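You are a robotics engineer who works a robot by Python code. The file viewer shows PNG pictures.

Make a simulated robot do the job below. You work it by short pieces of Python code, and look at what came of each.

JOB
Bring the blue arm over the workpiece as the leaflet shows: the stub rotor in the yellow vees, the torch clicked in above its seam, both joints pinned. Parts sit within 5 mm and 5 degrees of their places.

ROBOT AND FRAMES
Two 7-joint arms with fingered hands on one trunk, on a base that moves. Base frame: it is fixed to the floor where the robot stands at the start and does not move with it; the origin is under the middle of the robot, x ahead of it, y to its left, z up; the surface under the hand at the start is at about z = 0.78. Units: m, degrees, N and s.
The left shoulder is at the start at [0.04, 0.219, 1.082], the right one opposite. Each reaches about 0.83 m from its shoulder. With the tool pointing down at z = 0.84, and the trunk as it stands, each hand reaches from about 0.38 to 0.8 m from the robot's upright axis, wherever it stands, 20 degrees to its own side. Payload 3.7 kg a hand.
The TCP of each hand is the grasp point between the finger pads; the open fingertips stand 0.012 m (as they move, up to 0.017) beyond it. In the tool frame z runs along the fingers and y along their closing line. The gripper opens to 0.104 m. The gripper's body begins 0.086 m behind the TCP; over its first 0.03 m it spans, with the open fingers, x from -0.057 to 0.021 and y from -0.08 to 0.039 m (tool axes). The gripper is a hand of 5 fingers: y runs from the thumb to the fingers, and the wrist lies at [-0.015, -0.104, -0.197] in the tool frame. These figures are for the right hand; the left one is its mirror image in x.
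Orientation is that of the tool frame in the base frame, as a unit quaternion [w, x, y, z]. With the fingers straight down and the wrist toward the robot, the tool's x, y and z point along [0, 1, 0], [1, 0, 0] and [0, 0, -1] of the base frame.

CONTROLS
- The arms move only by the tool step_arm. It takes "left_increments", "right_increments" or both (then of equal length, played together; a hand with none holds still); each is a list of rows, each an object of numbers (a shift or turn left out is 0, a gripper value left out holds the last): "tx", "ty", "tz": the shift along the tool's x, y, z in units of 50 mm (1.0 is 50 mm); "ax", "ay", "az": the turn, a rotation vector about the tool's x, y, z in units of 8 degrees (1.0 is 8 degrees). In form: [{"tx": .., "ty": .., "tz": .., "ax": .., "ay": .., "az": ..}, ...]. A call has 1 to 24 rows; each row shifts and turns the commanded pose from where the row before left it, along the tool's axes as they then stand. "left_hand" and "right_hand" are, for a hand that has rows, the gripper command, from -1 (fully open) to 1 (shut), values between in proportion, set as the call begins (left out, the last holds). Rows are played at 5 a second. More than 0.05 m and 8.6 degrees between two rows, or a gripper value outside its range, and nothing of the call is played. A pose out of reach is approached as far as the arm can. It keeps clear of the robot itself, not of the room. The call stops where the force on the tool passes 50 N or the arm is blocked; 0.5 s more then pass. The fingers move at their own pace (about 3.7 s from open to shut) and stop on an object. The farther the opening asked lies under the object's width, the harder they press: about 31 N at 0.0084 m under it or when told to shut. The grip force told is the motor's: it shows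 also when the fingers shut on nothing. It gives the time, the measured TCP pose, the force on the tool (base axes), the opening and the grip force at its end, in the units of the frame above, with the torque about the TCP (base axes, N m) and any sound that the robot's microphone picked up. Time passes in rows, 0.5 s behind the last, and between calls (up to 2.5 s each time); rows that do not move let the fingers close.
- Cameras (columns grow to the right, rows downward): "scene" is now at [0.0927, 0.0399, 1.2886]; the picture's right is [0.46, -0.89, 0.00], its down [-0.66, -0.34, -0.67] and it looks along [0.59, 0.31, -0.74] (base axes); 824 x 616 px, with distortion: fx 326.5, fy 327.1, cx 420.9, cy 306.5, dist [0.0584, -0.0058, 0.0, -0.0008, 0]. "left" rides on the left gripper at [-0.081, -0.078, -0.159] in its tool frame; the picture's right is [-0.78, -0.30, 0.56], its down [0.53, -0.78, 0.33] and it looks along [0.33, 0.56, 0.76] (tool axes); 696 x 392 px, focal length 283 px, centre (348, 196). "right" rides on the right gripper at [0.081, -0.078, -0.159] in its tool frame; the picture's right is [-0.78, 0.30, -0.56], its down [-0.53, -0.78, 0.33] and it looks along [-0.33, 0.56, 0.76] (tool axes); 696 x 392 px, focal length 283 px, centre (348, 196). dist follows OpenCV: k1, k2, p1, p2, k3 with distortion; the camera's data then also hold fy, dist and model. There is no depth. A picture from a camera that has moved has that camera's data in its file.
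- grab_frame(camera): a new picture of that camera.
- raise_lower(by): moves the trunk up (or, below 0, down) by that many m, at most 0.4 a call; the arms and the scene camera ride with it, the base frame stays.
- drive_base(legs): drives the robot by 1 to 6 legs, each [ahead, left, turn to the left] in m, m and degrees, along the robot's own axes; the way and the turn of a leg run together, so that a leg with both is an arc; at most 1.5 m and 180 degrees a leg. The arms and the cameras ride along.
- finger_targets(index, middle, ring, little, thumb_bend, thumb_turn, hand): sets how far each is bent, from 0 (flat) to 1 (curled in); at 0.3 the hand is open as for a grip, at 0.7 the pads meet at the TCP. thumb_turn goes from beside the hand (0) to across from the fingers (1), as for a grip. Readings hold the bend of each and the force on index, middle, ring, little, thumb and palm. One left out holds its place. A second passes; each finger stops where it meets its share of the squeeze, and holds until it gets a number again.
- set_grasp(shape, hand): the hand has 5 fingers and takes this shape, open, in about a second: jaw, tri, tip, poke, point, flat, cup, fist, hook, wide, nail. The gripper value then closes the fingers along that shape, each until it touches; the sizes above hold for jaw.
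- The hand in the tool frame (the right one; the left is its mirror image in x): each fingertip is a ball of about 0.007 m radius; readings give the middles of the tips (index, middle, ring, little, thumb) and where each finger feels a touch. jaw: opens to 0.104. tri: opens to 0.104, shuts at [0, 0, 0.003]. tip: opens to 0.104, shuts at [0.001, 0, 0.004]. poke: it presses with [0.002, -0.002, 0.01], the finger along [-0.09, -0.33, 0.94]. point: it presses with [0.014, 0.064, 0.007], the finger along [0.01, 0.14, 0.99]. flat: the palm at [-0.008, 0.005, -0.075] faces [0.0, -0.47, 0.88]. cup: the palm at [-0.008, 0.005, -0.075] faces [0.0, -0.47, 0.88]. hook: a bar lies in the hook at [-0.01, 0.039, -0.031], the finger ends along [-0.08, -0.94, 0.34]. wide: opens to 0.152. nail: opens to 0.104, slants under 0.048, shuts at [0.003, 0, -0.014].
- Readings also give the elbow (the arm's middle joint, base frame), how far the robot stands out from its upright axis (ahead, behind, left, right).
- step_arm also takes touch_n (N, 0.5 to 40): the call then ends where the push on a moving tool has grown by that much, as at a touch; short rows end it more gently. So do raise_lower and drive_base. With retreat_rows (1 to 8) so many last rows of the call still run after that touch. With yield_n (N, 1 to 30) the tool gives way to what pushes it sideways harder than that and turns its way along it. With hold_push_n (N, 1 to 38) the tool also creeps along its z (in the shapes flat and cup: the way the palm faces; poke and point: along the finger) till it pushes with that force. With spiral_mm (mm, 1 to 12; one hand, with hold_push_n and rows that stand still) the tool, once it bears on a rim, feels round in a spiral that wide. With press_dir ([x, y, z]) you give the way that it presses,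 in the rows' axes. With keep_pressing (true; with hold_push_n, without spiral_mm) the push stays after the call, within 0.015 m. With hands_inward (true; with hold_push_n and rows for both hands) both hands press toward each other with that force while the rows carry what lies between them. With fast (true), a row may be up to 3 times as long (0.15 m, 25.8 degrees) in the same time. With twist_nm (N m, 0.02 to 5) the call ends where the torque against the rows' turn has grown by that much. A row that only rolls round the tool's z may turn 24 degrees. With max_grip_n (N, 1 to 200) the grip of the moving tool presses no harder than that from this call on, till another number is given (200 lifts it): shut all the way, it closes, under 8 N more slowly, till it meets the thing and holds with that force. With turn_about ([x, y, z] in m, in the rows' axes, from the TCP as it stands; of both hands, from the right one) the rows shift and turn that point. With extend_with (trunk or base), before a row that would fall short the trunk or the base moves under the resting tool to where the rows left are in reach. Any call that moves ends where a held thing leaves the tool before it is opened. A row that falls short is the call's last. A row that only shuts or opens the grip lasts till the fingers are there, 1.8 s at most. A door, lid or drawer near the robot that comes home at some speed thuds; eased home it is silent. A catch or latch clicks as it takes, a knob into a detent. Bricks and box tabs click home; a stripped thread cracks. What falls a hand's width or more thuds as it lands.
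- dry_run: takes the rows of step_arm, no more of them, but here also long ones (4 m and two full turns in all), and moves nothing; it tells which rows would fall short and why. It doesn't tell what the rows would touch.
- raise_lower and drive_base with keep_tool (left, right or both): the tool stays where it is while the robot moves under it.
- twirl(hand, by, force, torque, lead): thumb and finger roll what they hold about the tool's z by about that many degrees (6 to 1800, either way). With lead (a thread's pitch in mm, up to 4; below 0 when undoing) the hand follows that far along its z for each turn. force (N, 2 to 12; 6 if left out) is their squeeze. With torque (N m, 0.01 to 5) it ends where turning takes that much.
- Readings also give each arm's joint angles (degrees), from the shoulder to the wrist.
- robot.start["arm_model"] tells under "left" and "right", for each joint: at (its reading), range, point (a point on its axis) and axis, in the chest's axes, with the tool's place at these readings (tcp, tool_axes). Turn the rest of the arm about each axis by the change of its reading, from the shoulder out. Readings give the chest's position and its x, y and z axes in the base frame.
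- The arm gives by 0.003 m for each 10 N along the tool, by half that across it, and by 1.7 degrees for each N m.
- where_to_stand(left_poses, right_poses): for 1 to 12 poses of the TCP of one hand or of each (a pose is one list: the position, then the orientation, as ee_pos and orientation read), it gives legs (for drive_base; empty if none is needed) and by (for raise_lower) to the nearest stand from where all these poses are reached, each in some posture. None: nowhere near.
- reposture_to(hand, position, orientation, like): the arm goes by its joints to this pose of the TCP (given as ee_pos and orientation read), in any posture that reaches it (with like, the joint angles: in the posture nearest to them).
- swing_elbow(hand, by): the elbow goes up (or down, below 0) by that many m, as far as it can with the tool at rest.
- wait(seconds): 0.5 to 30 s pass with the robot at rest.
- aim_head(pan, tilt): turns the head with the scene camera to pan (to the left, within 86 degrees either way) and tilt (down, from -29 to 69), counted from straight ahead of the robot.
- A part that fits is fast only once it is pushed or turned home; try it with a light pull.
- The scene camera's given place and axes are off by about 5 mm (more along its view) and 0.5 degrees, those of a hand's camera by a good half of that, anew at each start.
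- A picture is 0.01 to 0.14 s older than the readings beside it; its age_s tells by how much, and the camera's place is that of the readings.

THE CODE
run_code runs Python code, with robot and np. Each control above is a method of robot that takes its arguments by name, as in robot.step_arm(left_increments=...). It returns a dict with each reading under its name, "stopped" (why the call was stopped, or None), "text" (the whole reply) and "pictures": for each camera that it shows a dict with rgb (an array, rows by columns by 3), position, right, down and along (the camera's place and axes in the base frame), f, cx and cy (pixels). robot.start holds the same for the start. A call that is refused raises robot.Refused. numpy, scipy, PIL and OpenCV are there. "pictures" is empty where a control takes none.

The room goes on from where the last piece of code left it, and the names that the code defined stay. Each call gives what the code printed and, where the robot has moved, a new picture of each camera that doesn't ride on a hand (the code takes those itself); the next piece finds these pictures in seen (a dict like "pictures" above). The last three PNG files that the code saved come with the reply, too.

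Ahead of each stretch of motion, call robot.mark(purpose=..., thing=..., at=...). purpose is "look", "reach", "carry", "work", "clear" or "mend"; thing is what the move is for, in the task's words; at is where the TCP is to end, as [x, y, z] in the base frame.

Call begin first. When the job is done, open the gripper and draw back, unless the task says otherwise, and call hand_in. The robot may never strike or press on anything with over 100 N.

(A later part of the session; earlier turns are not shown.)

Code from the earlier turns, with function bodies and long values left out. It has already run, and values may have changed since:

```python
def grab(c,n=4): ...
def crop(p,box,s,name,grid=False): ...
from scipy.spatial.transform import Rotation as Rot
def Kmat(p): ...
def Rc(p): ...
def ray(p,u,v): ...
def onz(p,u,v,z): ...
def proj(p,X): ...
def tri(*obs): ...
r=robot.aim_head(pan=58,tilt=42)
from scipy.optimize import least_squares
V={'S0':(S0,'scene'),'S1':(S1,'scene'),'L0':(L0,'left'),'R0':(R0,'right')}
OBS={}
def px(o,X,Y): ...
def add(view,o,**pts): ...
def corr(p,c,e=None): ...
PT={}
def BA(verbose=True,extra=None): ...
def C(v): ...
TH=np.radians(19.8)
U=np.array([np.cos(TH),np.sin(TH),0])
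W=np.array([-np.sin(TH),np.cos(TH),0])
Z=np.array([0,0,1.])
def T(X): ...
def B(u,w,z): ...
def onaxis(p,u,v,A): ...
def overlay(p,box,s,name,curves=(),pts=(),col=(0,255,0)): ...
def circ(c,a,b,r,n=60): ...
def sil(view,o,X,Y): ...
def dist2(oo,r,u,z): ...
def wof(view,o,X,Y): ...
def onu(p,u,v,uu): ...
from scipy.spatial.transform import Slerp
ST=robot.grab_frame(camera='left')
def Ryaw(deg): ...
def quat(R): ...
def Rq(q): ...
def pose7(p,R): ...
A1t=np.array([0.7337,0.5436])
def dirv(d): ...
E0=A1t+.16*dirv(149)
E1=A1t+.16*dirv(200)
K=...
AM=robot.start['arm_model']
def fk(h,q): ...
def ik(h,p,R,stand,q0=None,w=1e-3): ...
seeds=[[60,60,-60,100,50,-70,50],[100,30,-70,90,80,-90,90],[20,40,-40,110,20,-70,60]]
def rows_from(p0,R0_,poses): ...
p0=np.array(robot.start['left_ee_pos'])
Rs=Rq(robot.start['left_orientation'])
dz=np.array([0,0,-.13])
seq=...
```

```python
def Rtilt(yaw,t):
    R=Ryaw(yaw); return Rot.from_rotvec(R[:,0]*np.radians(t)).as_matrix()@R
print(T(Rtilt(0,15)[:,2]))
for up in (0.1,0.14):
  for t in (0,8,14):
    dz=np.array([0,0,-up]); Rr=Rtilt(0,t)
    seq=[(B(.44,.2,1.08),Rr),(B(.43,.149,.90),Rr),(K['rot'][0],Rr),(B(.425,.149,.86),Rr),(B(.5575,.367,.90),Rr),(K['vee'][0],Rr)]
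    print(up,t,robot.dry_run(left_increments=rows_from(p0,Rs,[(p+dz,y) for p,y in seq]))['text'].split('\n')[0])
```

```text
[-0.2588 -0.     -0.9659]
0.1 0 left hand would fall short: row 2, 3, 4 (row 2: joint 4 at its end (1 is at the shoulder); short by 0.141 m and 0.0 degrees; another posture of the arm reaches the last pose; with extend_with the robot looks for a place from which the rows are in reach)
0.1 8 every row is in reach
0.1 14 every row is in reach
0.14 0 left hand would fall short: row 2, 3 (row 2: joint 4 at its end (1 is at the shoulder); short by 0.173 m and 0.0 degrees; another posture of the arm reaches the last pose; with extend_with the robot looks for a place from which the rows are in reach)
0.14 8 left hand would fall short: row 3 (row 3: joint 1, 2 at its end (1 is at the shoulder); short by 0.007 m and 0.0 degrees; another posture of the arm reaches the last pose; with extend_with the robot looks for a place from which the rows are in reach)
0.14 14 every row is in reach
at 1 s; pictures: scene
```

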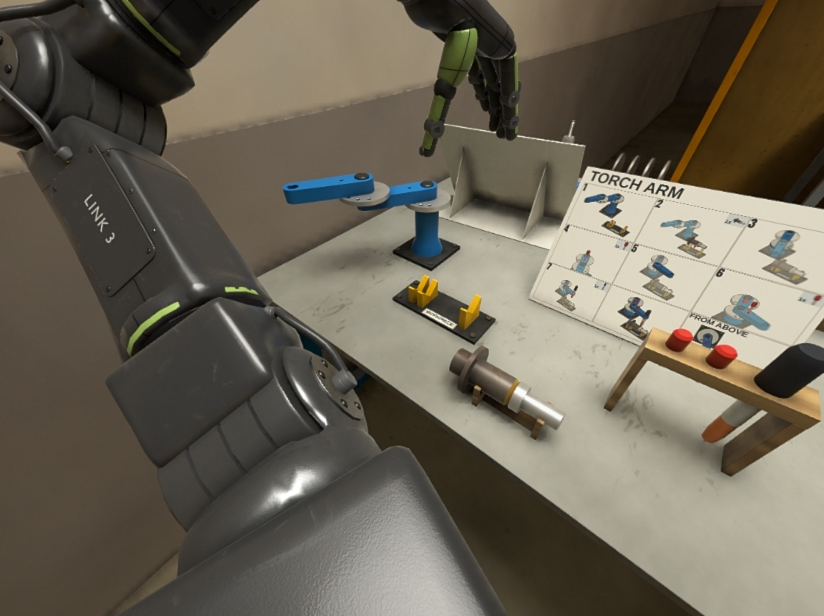

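```python
def show(r,h='left',full=False):
    global ST
    ST=r
    R=Rq(r[h+'_orientation']); y=T(R[:,1])
    print('t',r['time_s'],'stop',r['stopped'],'| T',T(r[h+'_ee_pos']),'yaw %.1f'%np.degrees(np.arctan2(y[1],y[0])),'z',T(R[:,2]),'| F',np.round(T(r[h+'_wrist_force']),1),'M',np.round(T(r[h+'_wrist_torque']),2),'gap',r[h+'_finger_gap'],'grip',r[h+'_grasp_force'],'ff',r[h+'_finger forces'],'q',r[h+'_joint angles'])
    for k in r:
        if k not in robot.start: print('  ',k,r[k])
    if full: print(r[h+'_fingertips'],r[h+'_bend'],r['chest position'],r['robot x, y, heading'])
    return r
def mark(pu,th,at): robot.mark(purpose=pu,thing=th,at=[round(float(x),4) for x in at])
mark('reach','stub rotor',K['rot'][0])
show(robot.raise_lower(by=0.11),full=True)
show(robot.set_grasp(shape='tri',hand='left'),full=True)
def snap(name,c,n=6):
    p=grab(c,n); V[name]=(p,c); return p
S2=snap('S2','scene');L2=snap('L2','left');R2=snap('R2','right')
crop(L2,(0,0,696,392),2,'a.png',40);crop(R2,(0,0,696,392),2,'b.png',40)
```

```text
t 3.3 stop None | T [0.4551 0.2667 1.2913] yaw -19.8 z [-0.0036 -0.0017 -1.    ] | F [ 0.6 -0.2 -0.2] M [ 0.03 -0.   -0.01] gap 0.1038 grip 0.0 ff [0.1, 0.0, 0.0, 0.0, 0.0, 0.0] q [24.5, 117.5, 14.8, 104.5, 116.3, -84.2, 19.7]
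[[-0.0051, 0.0578, 0.0033], [0.0103, 0.0587, 0.0041], [0.028, 0.0604, -0.0006], [0.0431, 0.0563, -0.0188], [-0.0001, -0.0586, 0.0017]] [0.3, 0.3, 0.3, 0.3, 0.3, 0.97] [0.0015, 0.0029, 1.192] [-0.0022, 0.0019, 0.1]
t 4.2 stop None | T [0.4543 0.2653 1.2919] yaw -19.8 z [-0.0036 -0.0017 -1.    ] | F [ 0.1 -0.1 -0.4] M [0.   0.01 0.  ] gap 0.1022 grip 0.1 ff [0.0, 0.0, 0.0, 0.1, 0.1, 0.0] q [24.4, 117.7, 14.9, 104.3, 116.4, -84.3, 19.6]
[[-0.0069, 0.057, 0.0027], [0.0088, 0.0595, 0.0044], [0.0251, -0.0082, -0.0513], [0.0355, -0.0095, -0.056], [-0.0001, -0.0586, 0.0017]] [0.31, 0.3, 0.92, 0.92, 0.3, 0.97] [0.0011, 0.0028, 1.192] [-0.0022, 0.0019, 0.1]
at 4 s; pictures: scene, a.png, b.png
```

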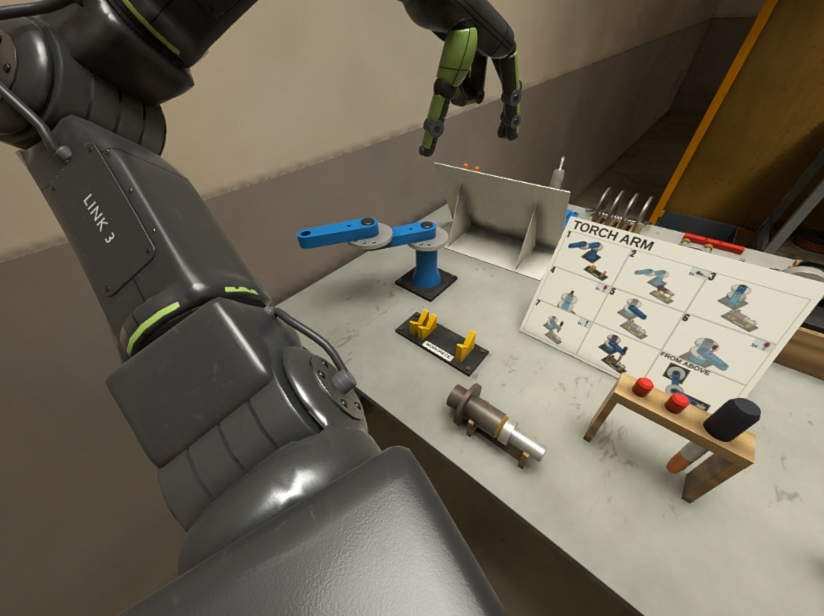

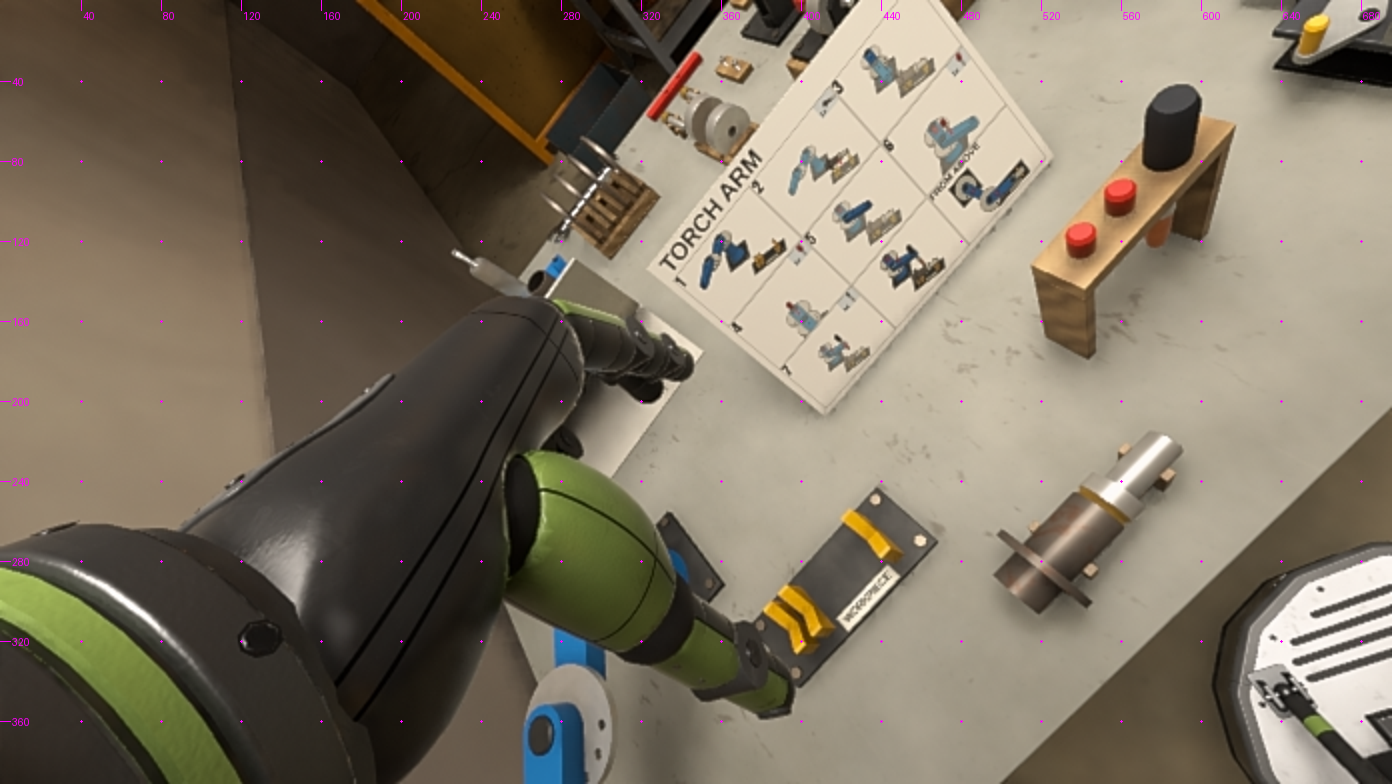

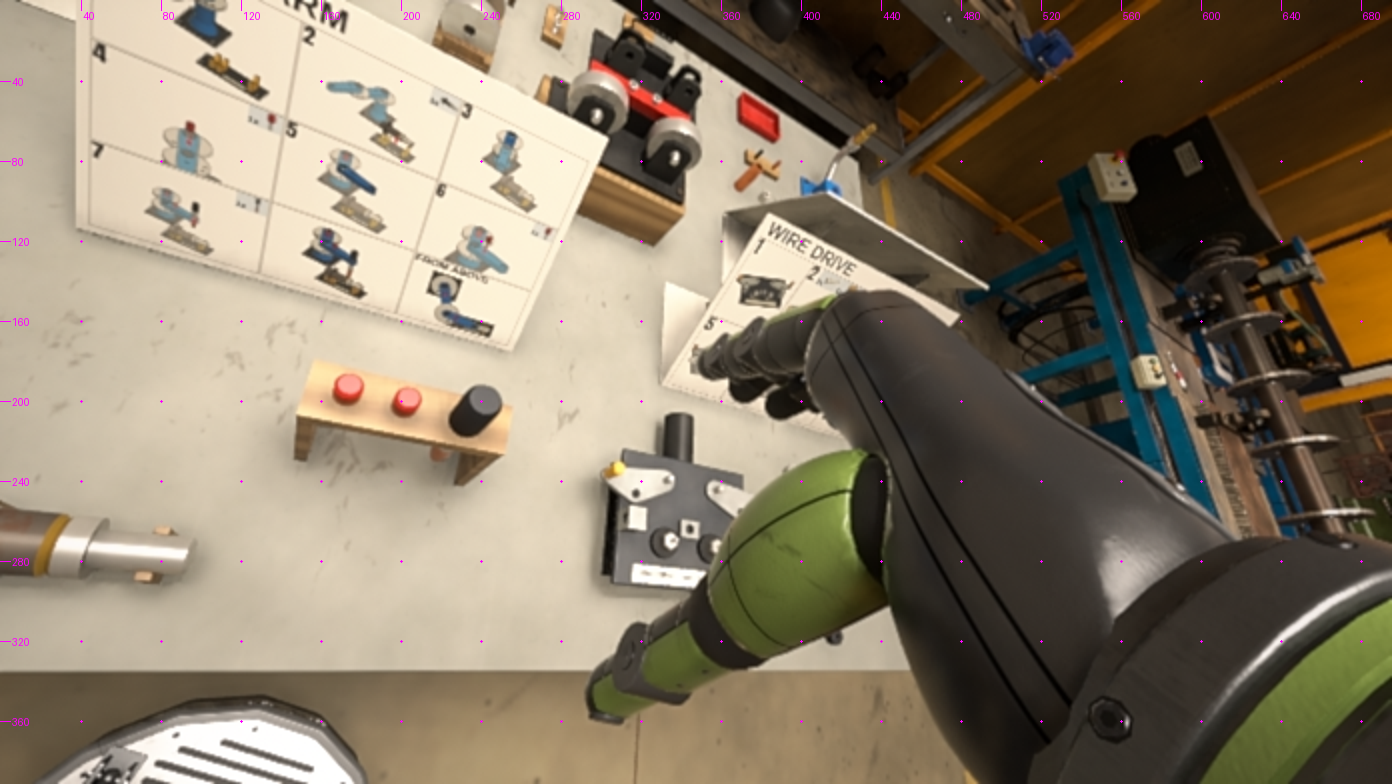

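```python
def cur(h='left'): return np.array(ST[h+'_ee_pos'],float),Rq(ST[h+'_orientation'])
def plan(way,h='left',step=0.035,ang=6.0,n=None,ease=True,blend=0.05,start=None):
    p0,R0_=cur(h) if start is None else start
    Ps=[p0]+[np.array(w[0],float) for w in way]; Rs=[R0_]+[w[1] for w in way]
    cost=[max(np.linalg.norm(Ps[i+1]-Ps[i])/step,np.degrees(Rot.from_matrix(Rs[i].T@Rs[i+1]).magnitude())/ang,1e-4) for i in range(len(way))]
    s=np.r_[0,np.cumsum(cost)]; sl=Slerp(s,Rot.from_matrix(Rs)); Ps=np.array(Ps)
    def lin(t): return np.array([np.interp(t,s,Ps[:,k]) for k in range(3)])
    def pos(t):
        for i in range(1,len(way)):
            b=min(blend/step,cost[i-1]/2,cost[i]/2)
            if b>0 and abs(t-s[i])<b:
                x=(t-s[i]+b)/(2*b); return (1-x)**2*lin(s[i]-b)+2*x*(1-x)*Ps[i]+x*x*lin(s[i]+b)
        return lin(t)
    if n is None: n=int(np.ceil(s[-1]))+(2 if ease else 0)
    wv=np.array([min(1,(i+1)/3,(n-i)/3) for i in range(n)]) if ease else np.ones(n)
    ts=np.minimum(np.cumsum(wv)/wv.sum()*s[-1],s[-1])
    return rows_from(p0,R0_,[(pos(t),sl(t).as_matrix()) for t in ts])
def go(way,h='left',grip=None,step=0.035,ang=6.0,n=None,ease=True,blend=0.05,check=True,extra=(),**kw):
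    rows=plan(way,h,step,ang,n,ease,blend)+list(extra)
    assert len(rows)<=24,len(rows)
    if check:
        t=robot.dry_run(**{h+'_increments':rows})['text']
        if 'every row is in reach' not in t: print(t); raise RuntimeError('reach')
    a={h+'_increments':rows}
    if grip is not None: a[h+'_hand']=grip
    return show(robot.step_arm(**a,**kw),h)
def gv(gap): return float(1-2*gap/0.104)
Rr=Rtilt(0,14)
rl=plan([(B(.45,.18,1.06),Rr),(B(.422,.145,.826)-0.075*Rr[:,2],Rr)])
pr,Rrr=cur('right')
rr=plan([(np.array([0.40,-0.28,1.28]),Rrr)],'right',n=len(rl))
t=robot.dry_run(left_increments=rl,right_increments=rr)['text']; print(t)
if 'every row is in reach' in t:
    mark('reach','stub rotor',B(.422,.145,.826))
    show(robot.step_arm(left_increments=rl,right_increments=rr,left_hand=gv(0.075)),full=True)
    L3=snap('L3','left'); crop(L3,(0,0,696,392),2,'a.png',40)
```

```text
every row is in reach
left fingertips at the last pose, as now bent (base frame): [[0.42, 0.297, 0.884], [0.415, 0.313, 0.883], [0.36, 0.31, 0.952], [0.357, 0.321, 0.957], [0.31, 0.266, 0.913]]
right fingertips at the last pose, as now bent (base frame): [[0.456, -0.276, 1.278], [0.457, -0.293, 1.277], [0.457, -0.31, 1.281], [0.455, -0.325, 1.3], [0.339, -0.282, 1.279]]
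t 8.1 stop None | T [0.4388 0.1463 0.9011] yaw 0.2 z [-0.2402  0.0032 -0.9707] | F [0.5 0.8 1. ] M [0.02 0.   0.  ] gap 0.0763 grip 0.0 ff [0.0, 0.1, 0.0, 0.1, 0.0, 0.1] q [-45.8, 127.3, 17.4, 132.4, 56.3, -50.1, 104.5]
   left joints allow a turn about the tool's z of [160.0, -80.0]
   right joints allow a turn about the tool's z of [110.0, -30.0]
[[-0.0083, 0.0441, 0.0035], [0.0093, 0.0445, 0.0042], [0.0254, -0.006, -0.0546], [0.037, -0.0089, -0.0623], [0.0, -0.0452, 0.003]] [0.41, 0.41, 0.95, 0.96, 0.4, 0.99] [0.0017, -0.0007, 1.1903] [-0.0022, 0.0019, 0.1]
at 8 s; pictures: scene, a.png
```

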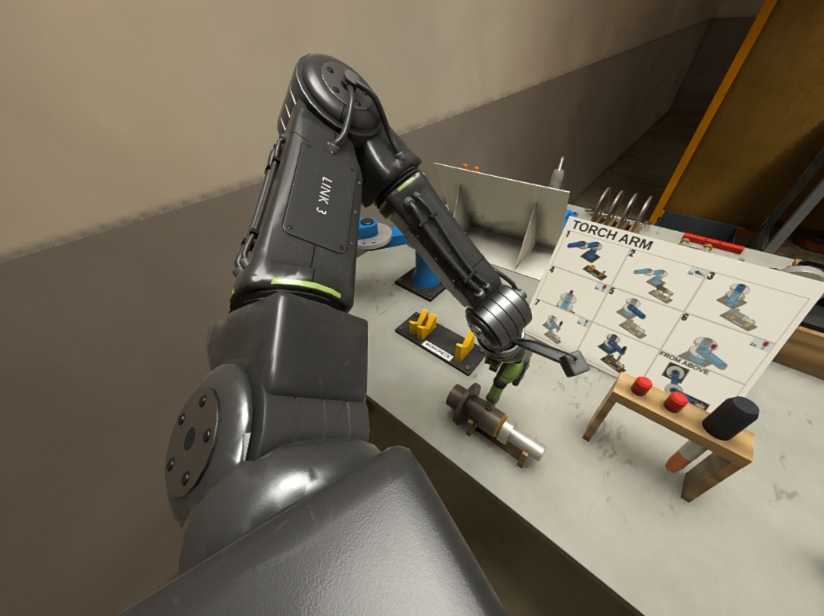

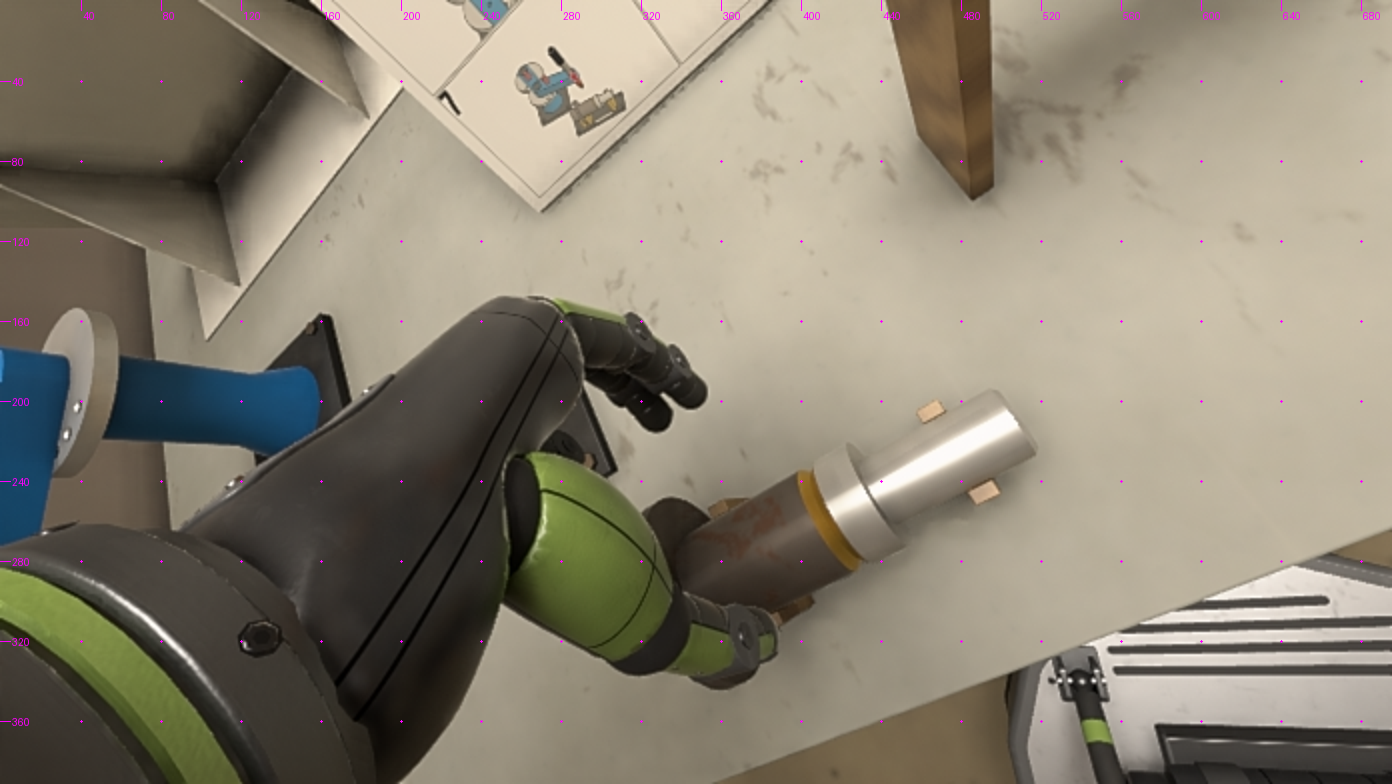

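```python
o2=(0,0,2)
add('L3',o2,cNR=(984,492),cFR=(930.5,411),fNL=(974,200),lBL=(541,211),d_h1=(77,407),d_h2=(67,435))
add('S1',(275,160,8),d_h1=(1235,360),d_h2=(1168,357))
add('S0',(0,130,3.4),d_h1=(755,183),d_h2=(718,190))
add('L2',o2,pin1=(1081.5,233.5),pin2=(1121.5,189),torch=(1174,98),rNL=(1086,290),rFL=(1031,267),rNR=(1236,126),fNL=(1088,359),bFR=(875.5,499),bNR=(920,540.5),cNR=(1168.5,476),cFR=(1125,450),cNL=(1090,570),lBL=(825,414),e_h1=(602,724),e_h2=(598,753))
BA(False)
for k in PT: print(k,T(PT[k]),{v:round(float(np.linalg.norm(proj(C(v),PT[k])-uv)),1) for v,uv in OBS[k].items()})
def rotor_curves(c,a=W,e1=U,e2=Z):
    return [circ(c+a*d,e1,e2,r) for d,r in [(0.0343,.0233),(.004,.045),(-.004,.045),(-.0757,.0233),(-.0815,.0233),(-.0964,.0233),(-.0964,.0146),(-.1547,.0146)]]
overlay(C('L3'),(300,170,540,340),6,'a.png',rotor_curves(B(.422,.1997,.8263)))
```

```text
{'scene': array([ 0.0015, -0.0009,  0.0015, -0.0001, -0.0059,  0.0037]), 'left': array([ 0.0003, -0.0014, -0.0041,  0.0022,  0.0058, -0.0031]), 'right': array([ 0.0011,  0.0001, -0.0006, -0.0042,  0.0062, -0.0008])}
pin1 [ 0.5471 -0.0325  0.9679] {'S0': 0.2, 'S1': 0.4, 'L0': 0.7, 'R0': 0.2, 'L2': 0.5}
pin2 [ 0.5468 -0.0773  0.9682] {'S0': 0.5, 'S1': 0.6, 'L0': 0.7, 'R0': 0.2, 'L2': 0.2}
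torch [ 0.5472 -0.1324  1.0054] {'S0': 0.4, 'R0': 0.9, 'L2': 0.7}
rNL [ 0.5227 -0.0029  0.9412] {'S0': 0.6, 'S1': 0.4, 'L0': 0.3, 'R0': 0.3, 'L2': 0.6}
rFL [ 0.5731 -0.0033  0.9402] {'S0': 0.2, 'S1': 0.4, 'L0': 0.3, 'R0': 0.3, 'L2': 1.2}
rNR [ 0.5222 -0.172   0.9409] {'S0': 0.1, 'S1': 0.3, 'L0': 0.4, 'R0': 0.3, 'L2': 1.0}
rFR [ 0.5709 -0.1721  0.942 ] {'S0': 0.2, 'S1': 0.2, 'R0': 0.2}
fNL [ 0.5236 -0.0038  0.7822] {'S0': 0.5, 'S1': 0.1, 'L0': 0.3, 'R0': 0.0, 'L3': 0.6, 'L2': 0.6}
fNR [ 0.5223 -0.1717  0.7829] {'S0': 0.1, 'S1': 0.0, 'R0': 0.1}
lBL [0.7136 0.2187 0.7831] {'S0': 0.7, 'S1': 0.5, 'L0': 0.5, 'R0': 0.6, 'L3': 0.4, 'L2': 0.8}
bFR [0.5878 0.2558 0.7935] {'S0': 0.7, 'S1': 0.2, 'L0': 0.5, 'L2': 0.1}
bNR [0.5214 0.2563 0.7945] {'S0': 0.1, 'S1': 0.1, 'L0': 0.3, 'L2': 0.3}
lBR [ 0.7139 -0.2027  0.7806] {'L0': 0.2, 'R0': 0.3}
cNR [0.4004 0.0674 0.831 ] {'R0': 0.2, 'L0': 0.3, 'S0': 0.2, 'L3': 0.1, 'L2': 0.8}
cFR [0.4374 0.0673 0.8289] {'R0': 0.3, 'L0': 0.3, 'L3': 0.0, 'L2': 0.7}
cNL [0.3926 0.1726 0.8301] {'L0': 0.2, 'S0': 0.3, 'L2': 0.5}
e_h1 [0.5702 0.5799 0.983 ] {'S1': 0.1, 'L0': 0.3, 'S0': 0.1, 'L2': 0.4}
e_h2 [0.5536 0.5979 0.9828] {'S1': 0.1, 'L0': 0.3, 'S0': 0.1, 'L2': 0.2}
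v2N [0.5261 0.4009 0.8322] {'S0': 0.5, 'L0': 0.5}
v2F [0.5835 0.4001 0.8324] {'S0': 0.2, 'L0': 0.2}
v3N [0.523  0.2853 0.8478] {'S0': 0.4, 'L0': 0.4}
v3F [0.5831 0.2858 0.8447] {'S0': 0.2, 'L0': 0.1}
v1F [0.5842 0.4267 0.8319] {'S0': 0.3, 'L0': 0.3}
d_h1 [0.6993 0.508  0.9413] {'L3': 0.1, 'S1': 0.1, 'S0': 0.2}
d_h2 [0.688  0.525  0.9413] {'L3': 0.2, 'S1': 0.2, 'S0': 0.2}
at 8 s; pictures: a.png
```

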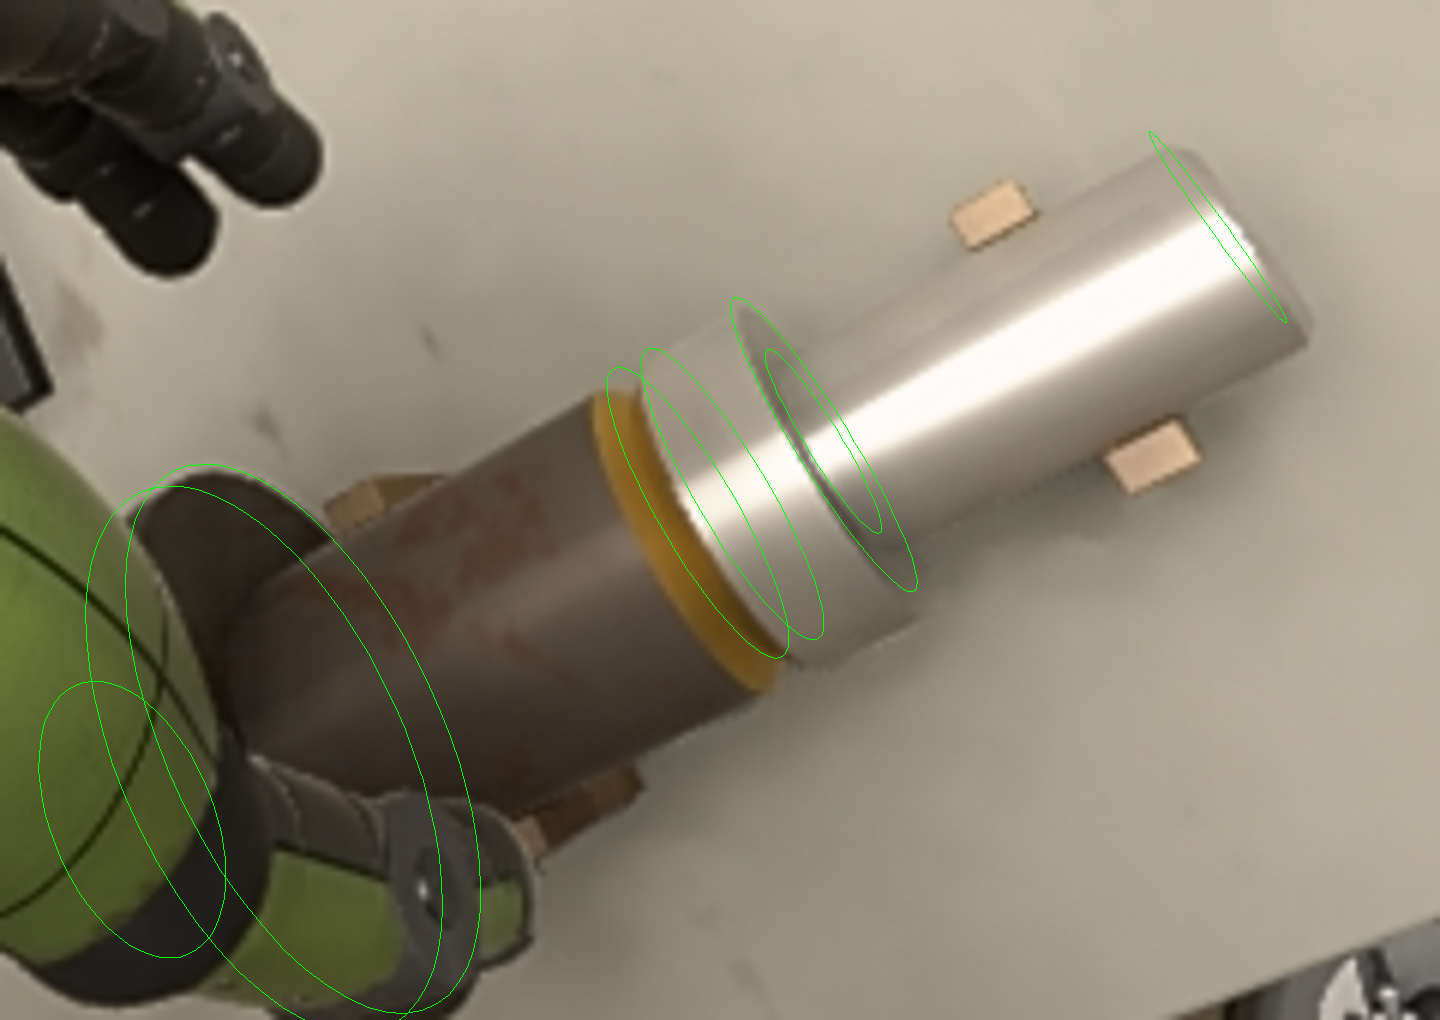

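```python
p,R=cur(); tips=[p+R@np.array(t) for t in ST['left_fingertips']]
c3=C('L3')
overlay(c3,(300,170,540,340),6,'a.png',rotor_curves(B(.419,.1975,.8308))+[circ(t,c3['right'],c3['down'],.007) for t in tips],tips)
```

```text
at 8 s; pictures: a.png
```

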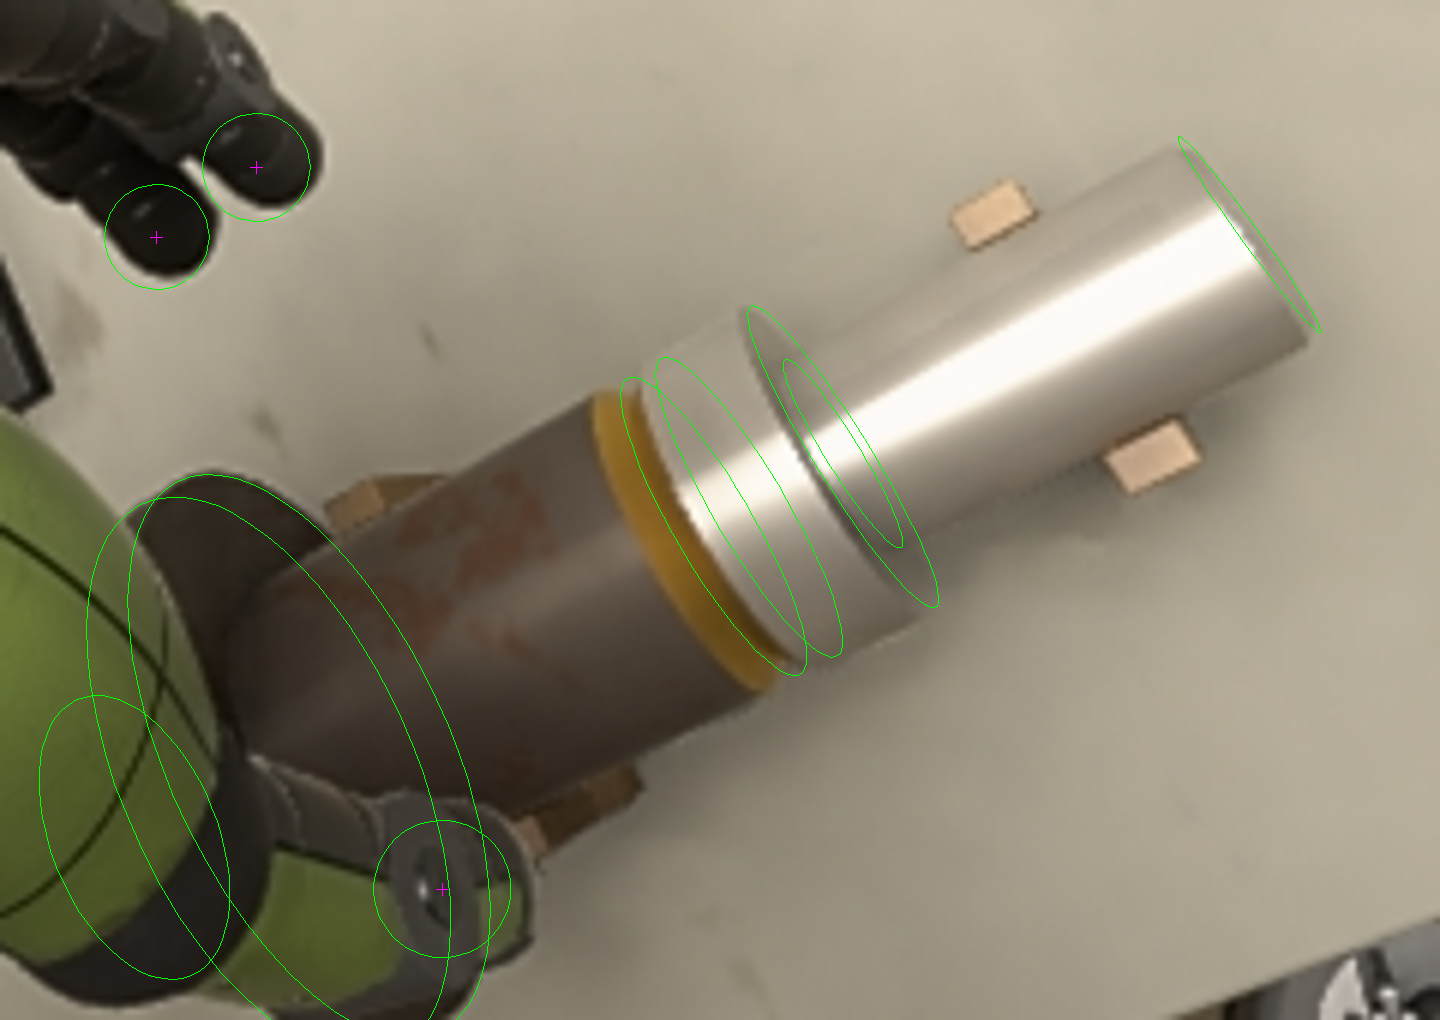

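```python
Gp=B(.4192,.147,.8308)
mark('reach','stub rotor',Gp)
r=go([(Gp,Rr)],step=0.008,touch_n=5,grip=gv(0.066))
if not r['stopped']:
    r=show(robot.step_arm(left_increments=[{}]*6,left_hand=1),full=True)
L4=snap('L4','left'); crop(L4,(200,100,600,392),3.5,'a.png',40)
print(r['text'])
```

```text
t 11.7 stop None | T [0.4208 0.1451 0.8314] yaw -0.2 z [-0.2381  0.0006 -0.9712] | F [ 2.1 -1.5  2.7] M [ 0.19 -0.05 -0.15] gap 0.0671 grip 0.1 ff [0.1, 0.0, 0.0, 3.8, 0.1, 0.0] q [-62.7, 129.8, 18.9, 130.4, 37.6, -49.8, 120.1]
   left_touch [None, None, None, [0.0481, 0.0131, -0.041], None]
   left joints allow a turn about the tool's z of [110.0, -30.0]
t 14.4 stop None | T [0.4219 0.1456 0.8314] yaw -0.3 z [-0.2417  0.0029 -0.9703] | F [1.5 0.2 3.3] M [ 0.07  0.07 -0.04] gap 0.0366 grip 31.4 ff [15.2, 14.8, 0.0, 1.0, 29.3, 0.0] q [-62.6, 129.9, 18.9, 130.2, 37.9, -49.5, 119.8]
   left_mean force [2.34, -0.73, 2.33]
   left_touch [[-0.0091, 0.0233, 0.0041], [0.0091, 0.0235, 0.0039], None, [0.0501, 0.0081, -0.042], [-0.0006, -0.0247, 0.0027]]
   right_mean force [-0.18, -0.05, 0.14]
   left joints allow a turn about the tool's z of [110.0, -30.0]
[[-0.0085, 0.0277, 0.0039], [0.0095, 0.0269, 0.0041], [0.0249, -0.0044, -0.0665], [0.0374, -0.0061, -0.0712], [-0.0009, -0.0281, 0.003]] [0.55, 0.55, 1.0, 1.0, 0.55, 1.0] [0.0016, 0.0001, 1.193] [-0.0022, 0.0019, 0.1]
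time_s: 14.4
left_ee_pos: [0.3476, 0.2799, 0.8314]
left_orientation: [-0.071, 0.573, 0.811, -0.099]
left_wrist_force: [1.3, 0.7, 3.3]
left_mean force: [2.34, -0.73, 2.33]
left_wrist_torque: [0.04, 0.09, -0.04]
left_finger_gap: 0.0366
left_grasp_force: 31.4
left_shape: tri
left_bend: [0.55, 0.55, 1.0, 1.0, 0.55, 1.0]
left_finger forces: [15.2, 14.8, 0.0, 1.0, 29.3, 0.0]
left_fingertips: [[-0.0085, 0.0277, 0.0039], [0.0095, 0.0269, 0.0041], [0.0249, -0.0044, -0.0665], [0.0374, -0.0061, -0.0712], [-0.0009, -0.0281, 0.003]]
left_touch: [[-0.0091, 0.0233, 0.0041], [0.0091, 0.0235, 0.0039], -, [0.0501, 0.0081, -0.042], [-0.0006, -0.0247, 0.0027]]
left_joint angles: [-62.6, 129.9, 18.9, 130.2, 37.9, -49.5, 119.8]
left_elbow: [0.2339, 0.4544, 1.2704]
right_ee_pos: [0.3972, -0.2815, 1.2809]
right_orientation: [-0.002, 0.706, 0.708, 0.0]
right_wrist_force: [0.6, 0.0, 0.3]
right_mean force: [-0.18, -0.05, 0.14]
right_wrist_torque: [-0.02, 0.01, -0.02]
right_finger_gap: 0.1037
right_grasp_force: 0.0
right_shape: jaw
right_bend: [0.3, 0.3, 0.3, 0.3, 0.3, 0.97]
right_finger forces: [0.0, 0.0, 0.0, 0.0, 0.1, 0.1]
right_fingertips: [[0.0065, 0.0579, 0.0029], [-0.0115, 0.0598, 0.0039], [-0.0274, 0.0597, -0.0001], [-0.0428, 0.0577, -0.0192], [-0.0003, -0.0587, 0.0023]]
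right_joint angles: [130.0, 62.5, -79.0, 108.7, -84.3, 102.5, -133.0]
right_elbow: [0.1633, -0.4899, 1.3002]
left joints allow a turn about the tool's z of: [110.0, -30.0]
trunk travel left (down, up): [-0.429, 0.042]
robot x, y, heading: [-0.0022, 0.0019, 0.1]
stands out: [0.474, 0.323, 0.537, 0.562]
chest position: [0.0016, 0.0001, 1.193]
chest axes: [[1.0, 0.0001, -0.0015], [-0.0001, 1.0, 0.0001], [0.0015, -0.0001, 1.0]]
head pan, tilt: [58.0, 42.1]
at 14 s; pictures: scene, a.png
```

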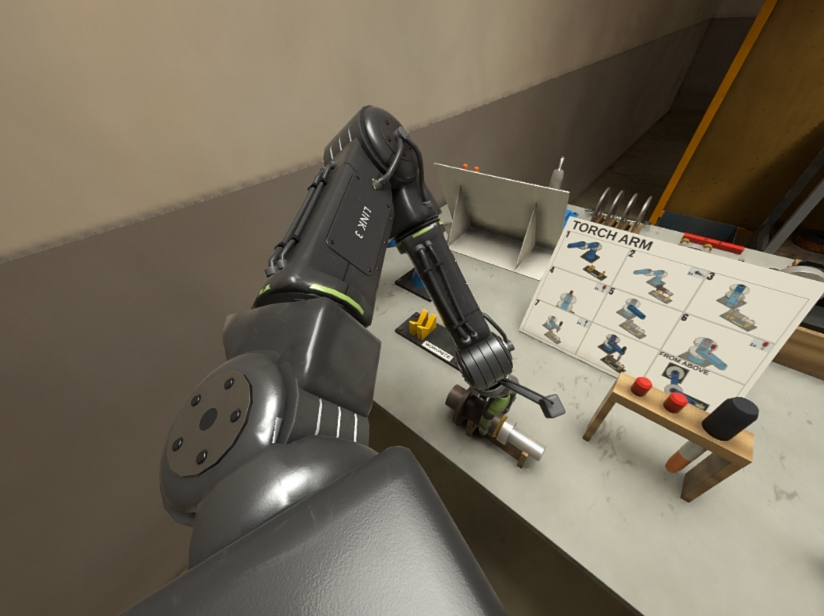

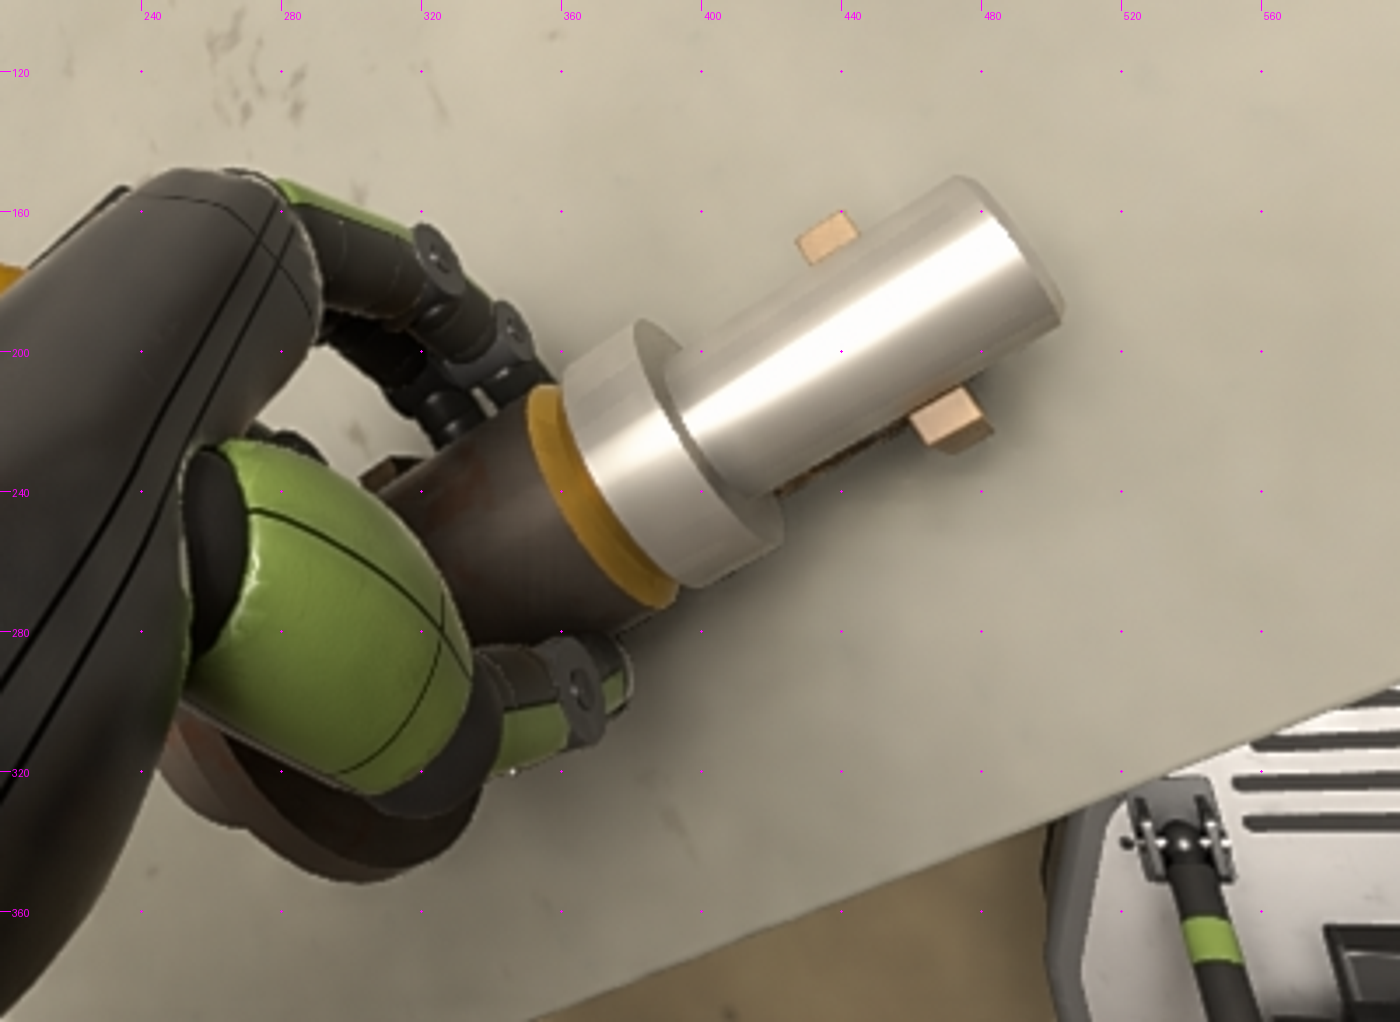

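```python
add('L4',(200,100,3.5),cNR=(946,417),cFR=(828,238))
mark('carry','stub rotor',B(.555,.363,.84))
p,R=cur()
r=go([(p+B(0,0,.03),Rr),(p+B(.025,.02,.07),Rr)],step=0.015,blend=.015)
L5=snap('L5','left'); crop(L5,(200,100,600,392),3.5,'a.png',40)
```

```text
t 17.2 stop None | T [0.4453 0.1659 0.9004] yaw 0.2 z [-0.2433 -0.0065 -0.9699] | F [ -0.2  -0.2 -13. ] M [ 0.04 -0.01  0.  ] gap 0.0354 grip 30.7 ff [15.2, 14.7, 0.0, 0.4, 26.7, 0.1] q [-40.5, 128.6, 8.5, 131.7, 54.9, -43.7, 104.5]
   left_touch [[-0.009, 0.0233, 0.0039], [0.0091, 0.022, 0.0046], None, [0.0489, 0.0075, -0.0412], [-0.0001, -0.0235, 0.0027]]
   left joints allow a turn about the tool's z of [160.0, -100.0]
at 17 s; pictures: scene, a.png
```

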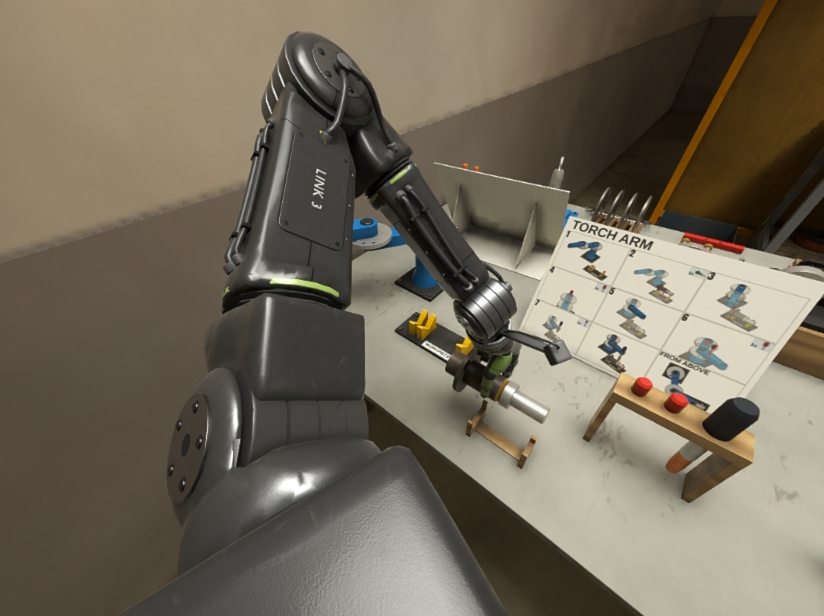

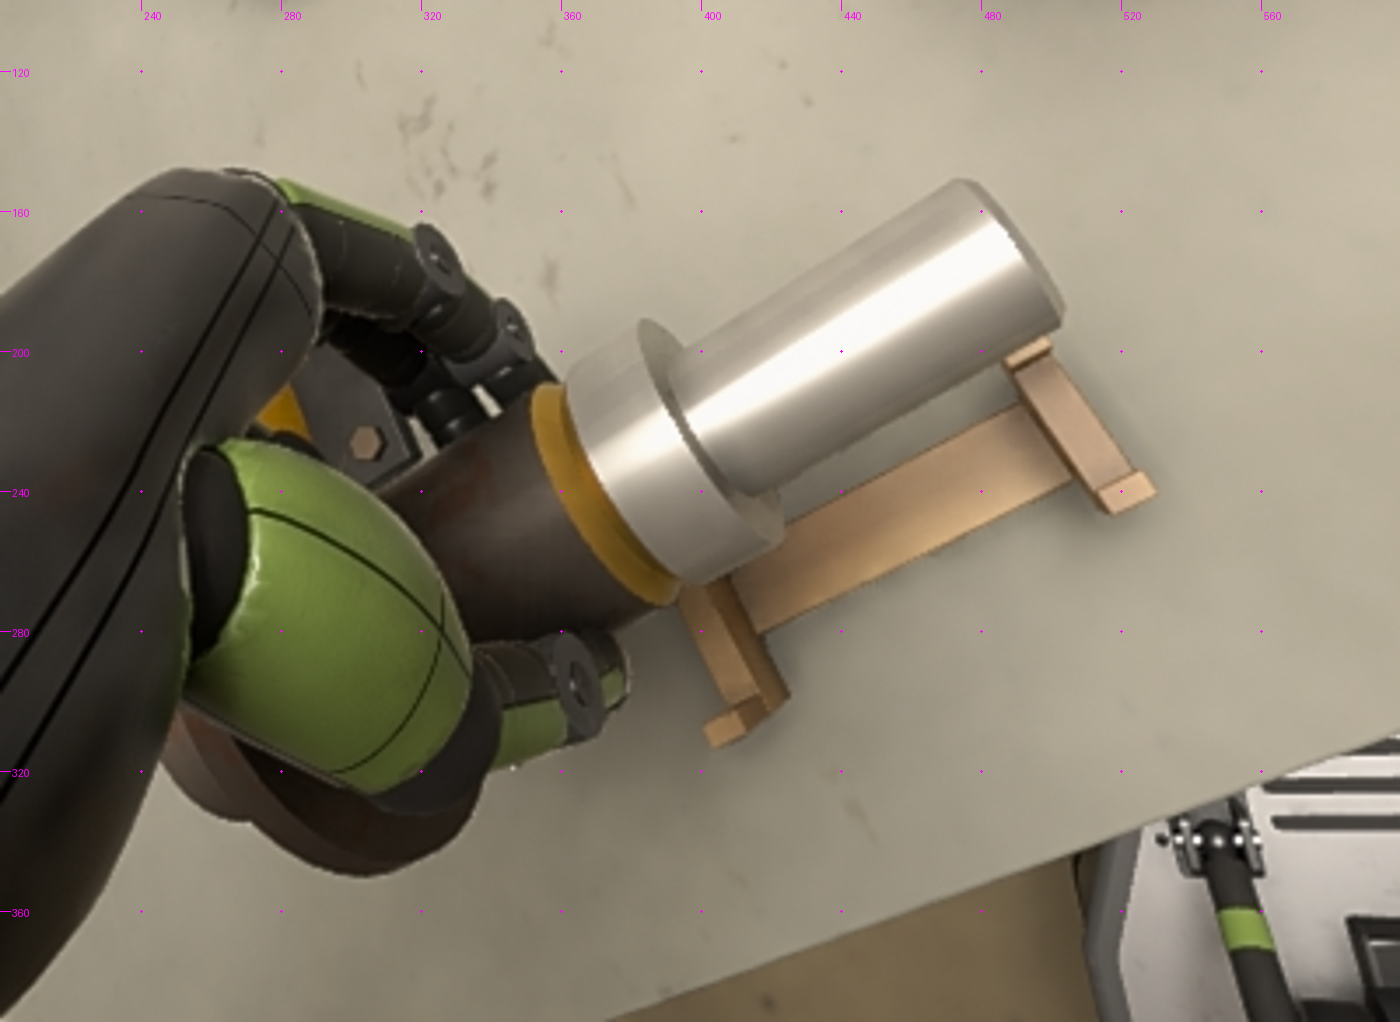

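```python
add('L5',(200,100,3.5),cNR=(1127,493),cNL=(726,728),bNR=(367,442))
r=go([(B(.49,.29,.915),Rr),(B(.5555,.3615,.912),Rr),(B(.5555,.3615,.89),Rr)],step=0.028,blend=.03)
L6=snap('L6','left'); S6=snap('S6','scene'); crop(L6,(200,100,600,392),3.5,'a.png',40); crop(S6,(340,240,540,400),6,'b.png',20)
```

```text
t 20.3 stop None | T [0.5574 0.3615 0.8911] yaw -0.2 z [-0.2376  0.0034 -0.9714] | F [  0.4  -1.  -13.8] M [ 0.06 -0.02  0.03] gap 0.0354 grip 31.2 ff [15.2, 14.6, 0.0, 0.4, 26.6, 0.0] q [-29.6, 118.5, -14.0, 96.8, 99.2, -23.9, 34.8]
   left_touch [[-0.0093, 0.0244, 0.0031], [0.0095, 0.023, 0.0045], None, [0.0492, 0.0088, -0.0416], [-0.0002, -0.0246, 0.0034]]
   left joints allow a turn about the tool's z of [70.0, -100.0]
at 20 s; pictures: scene, a.png, b.png
```

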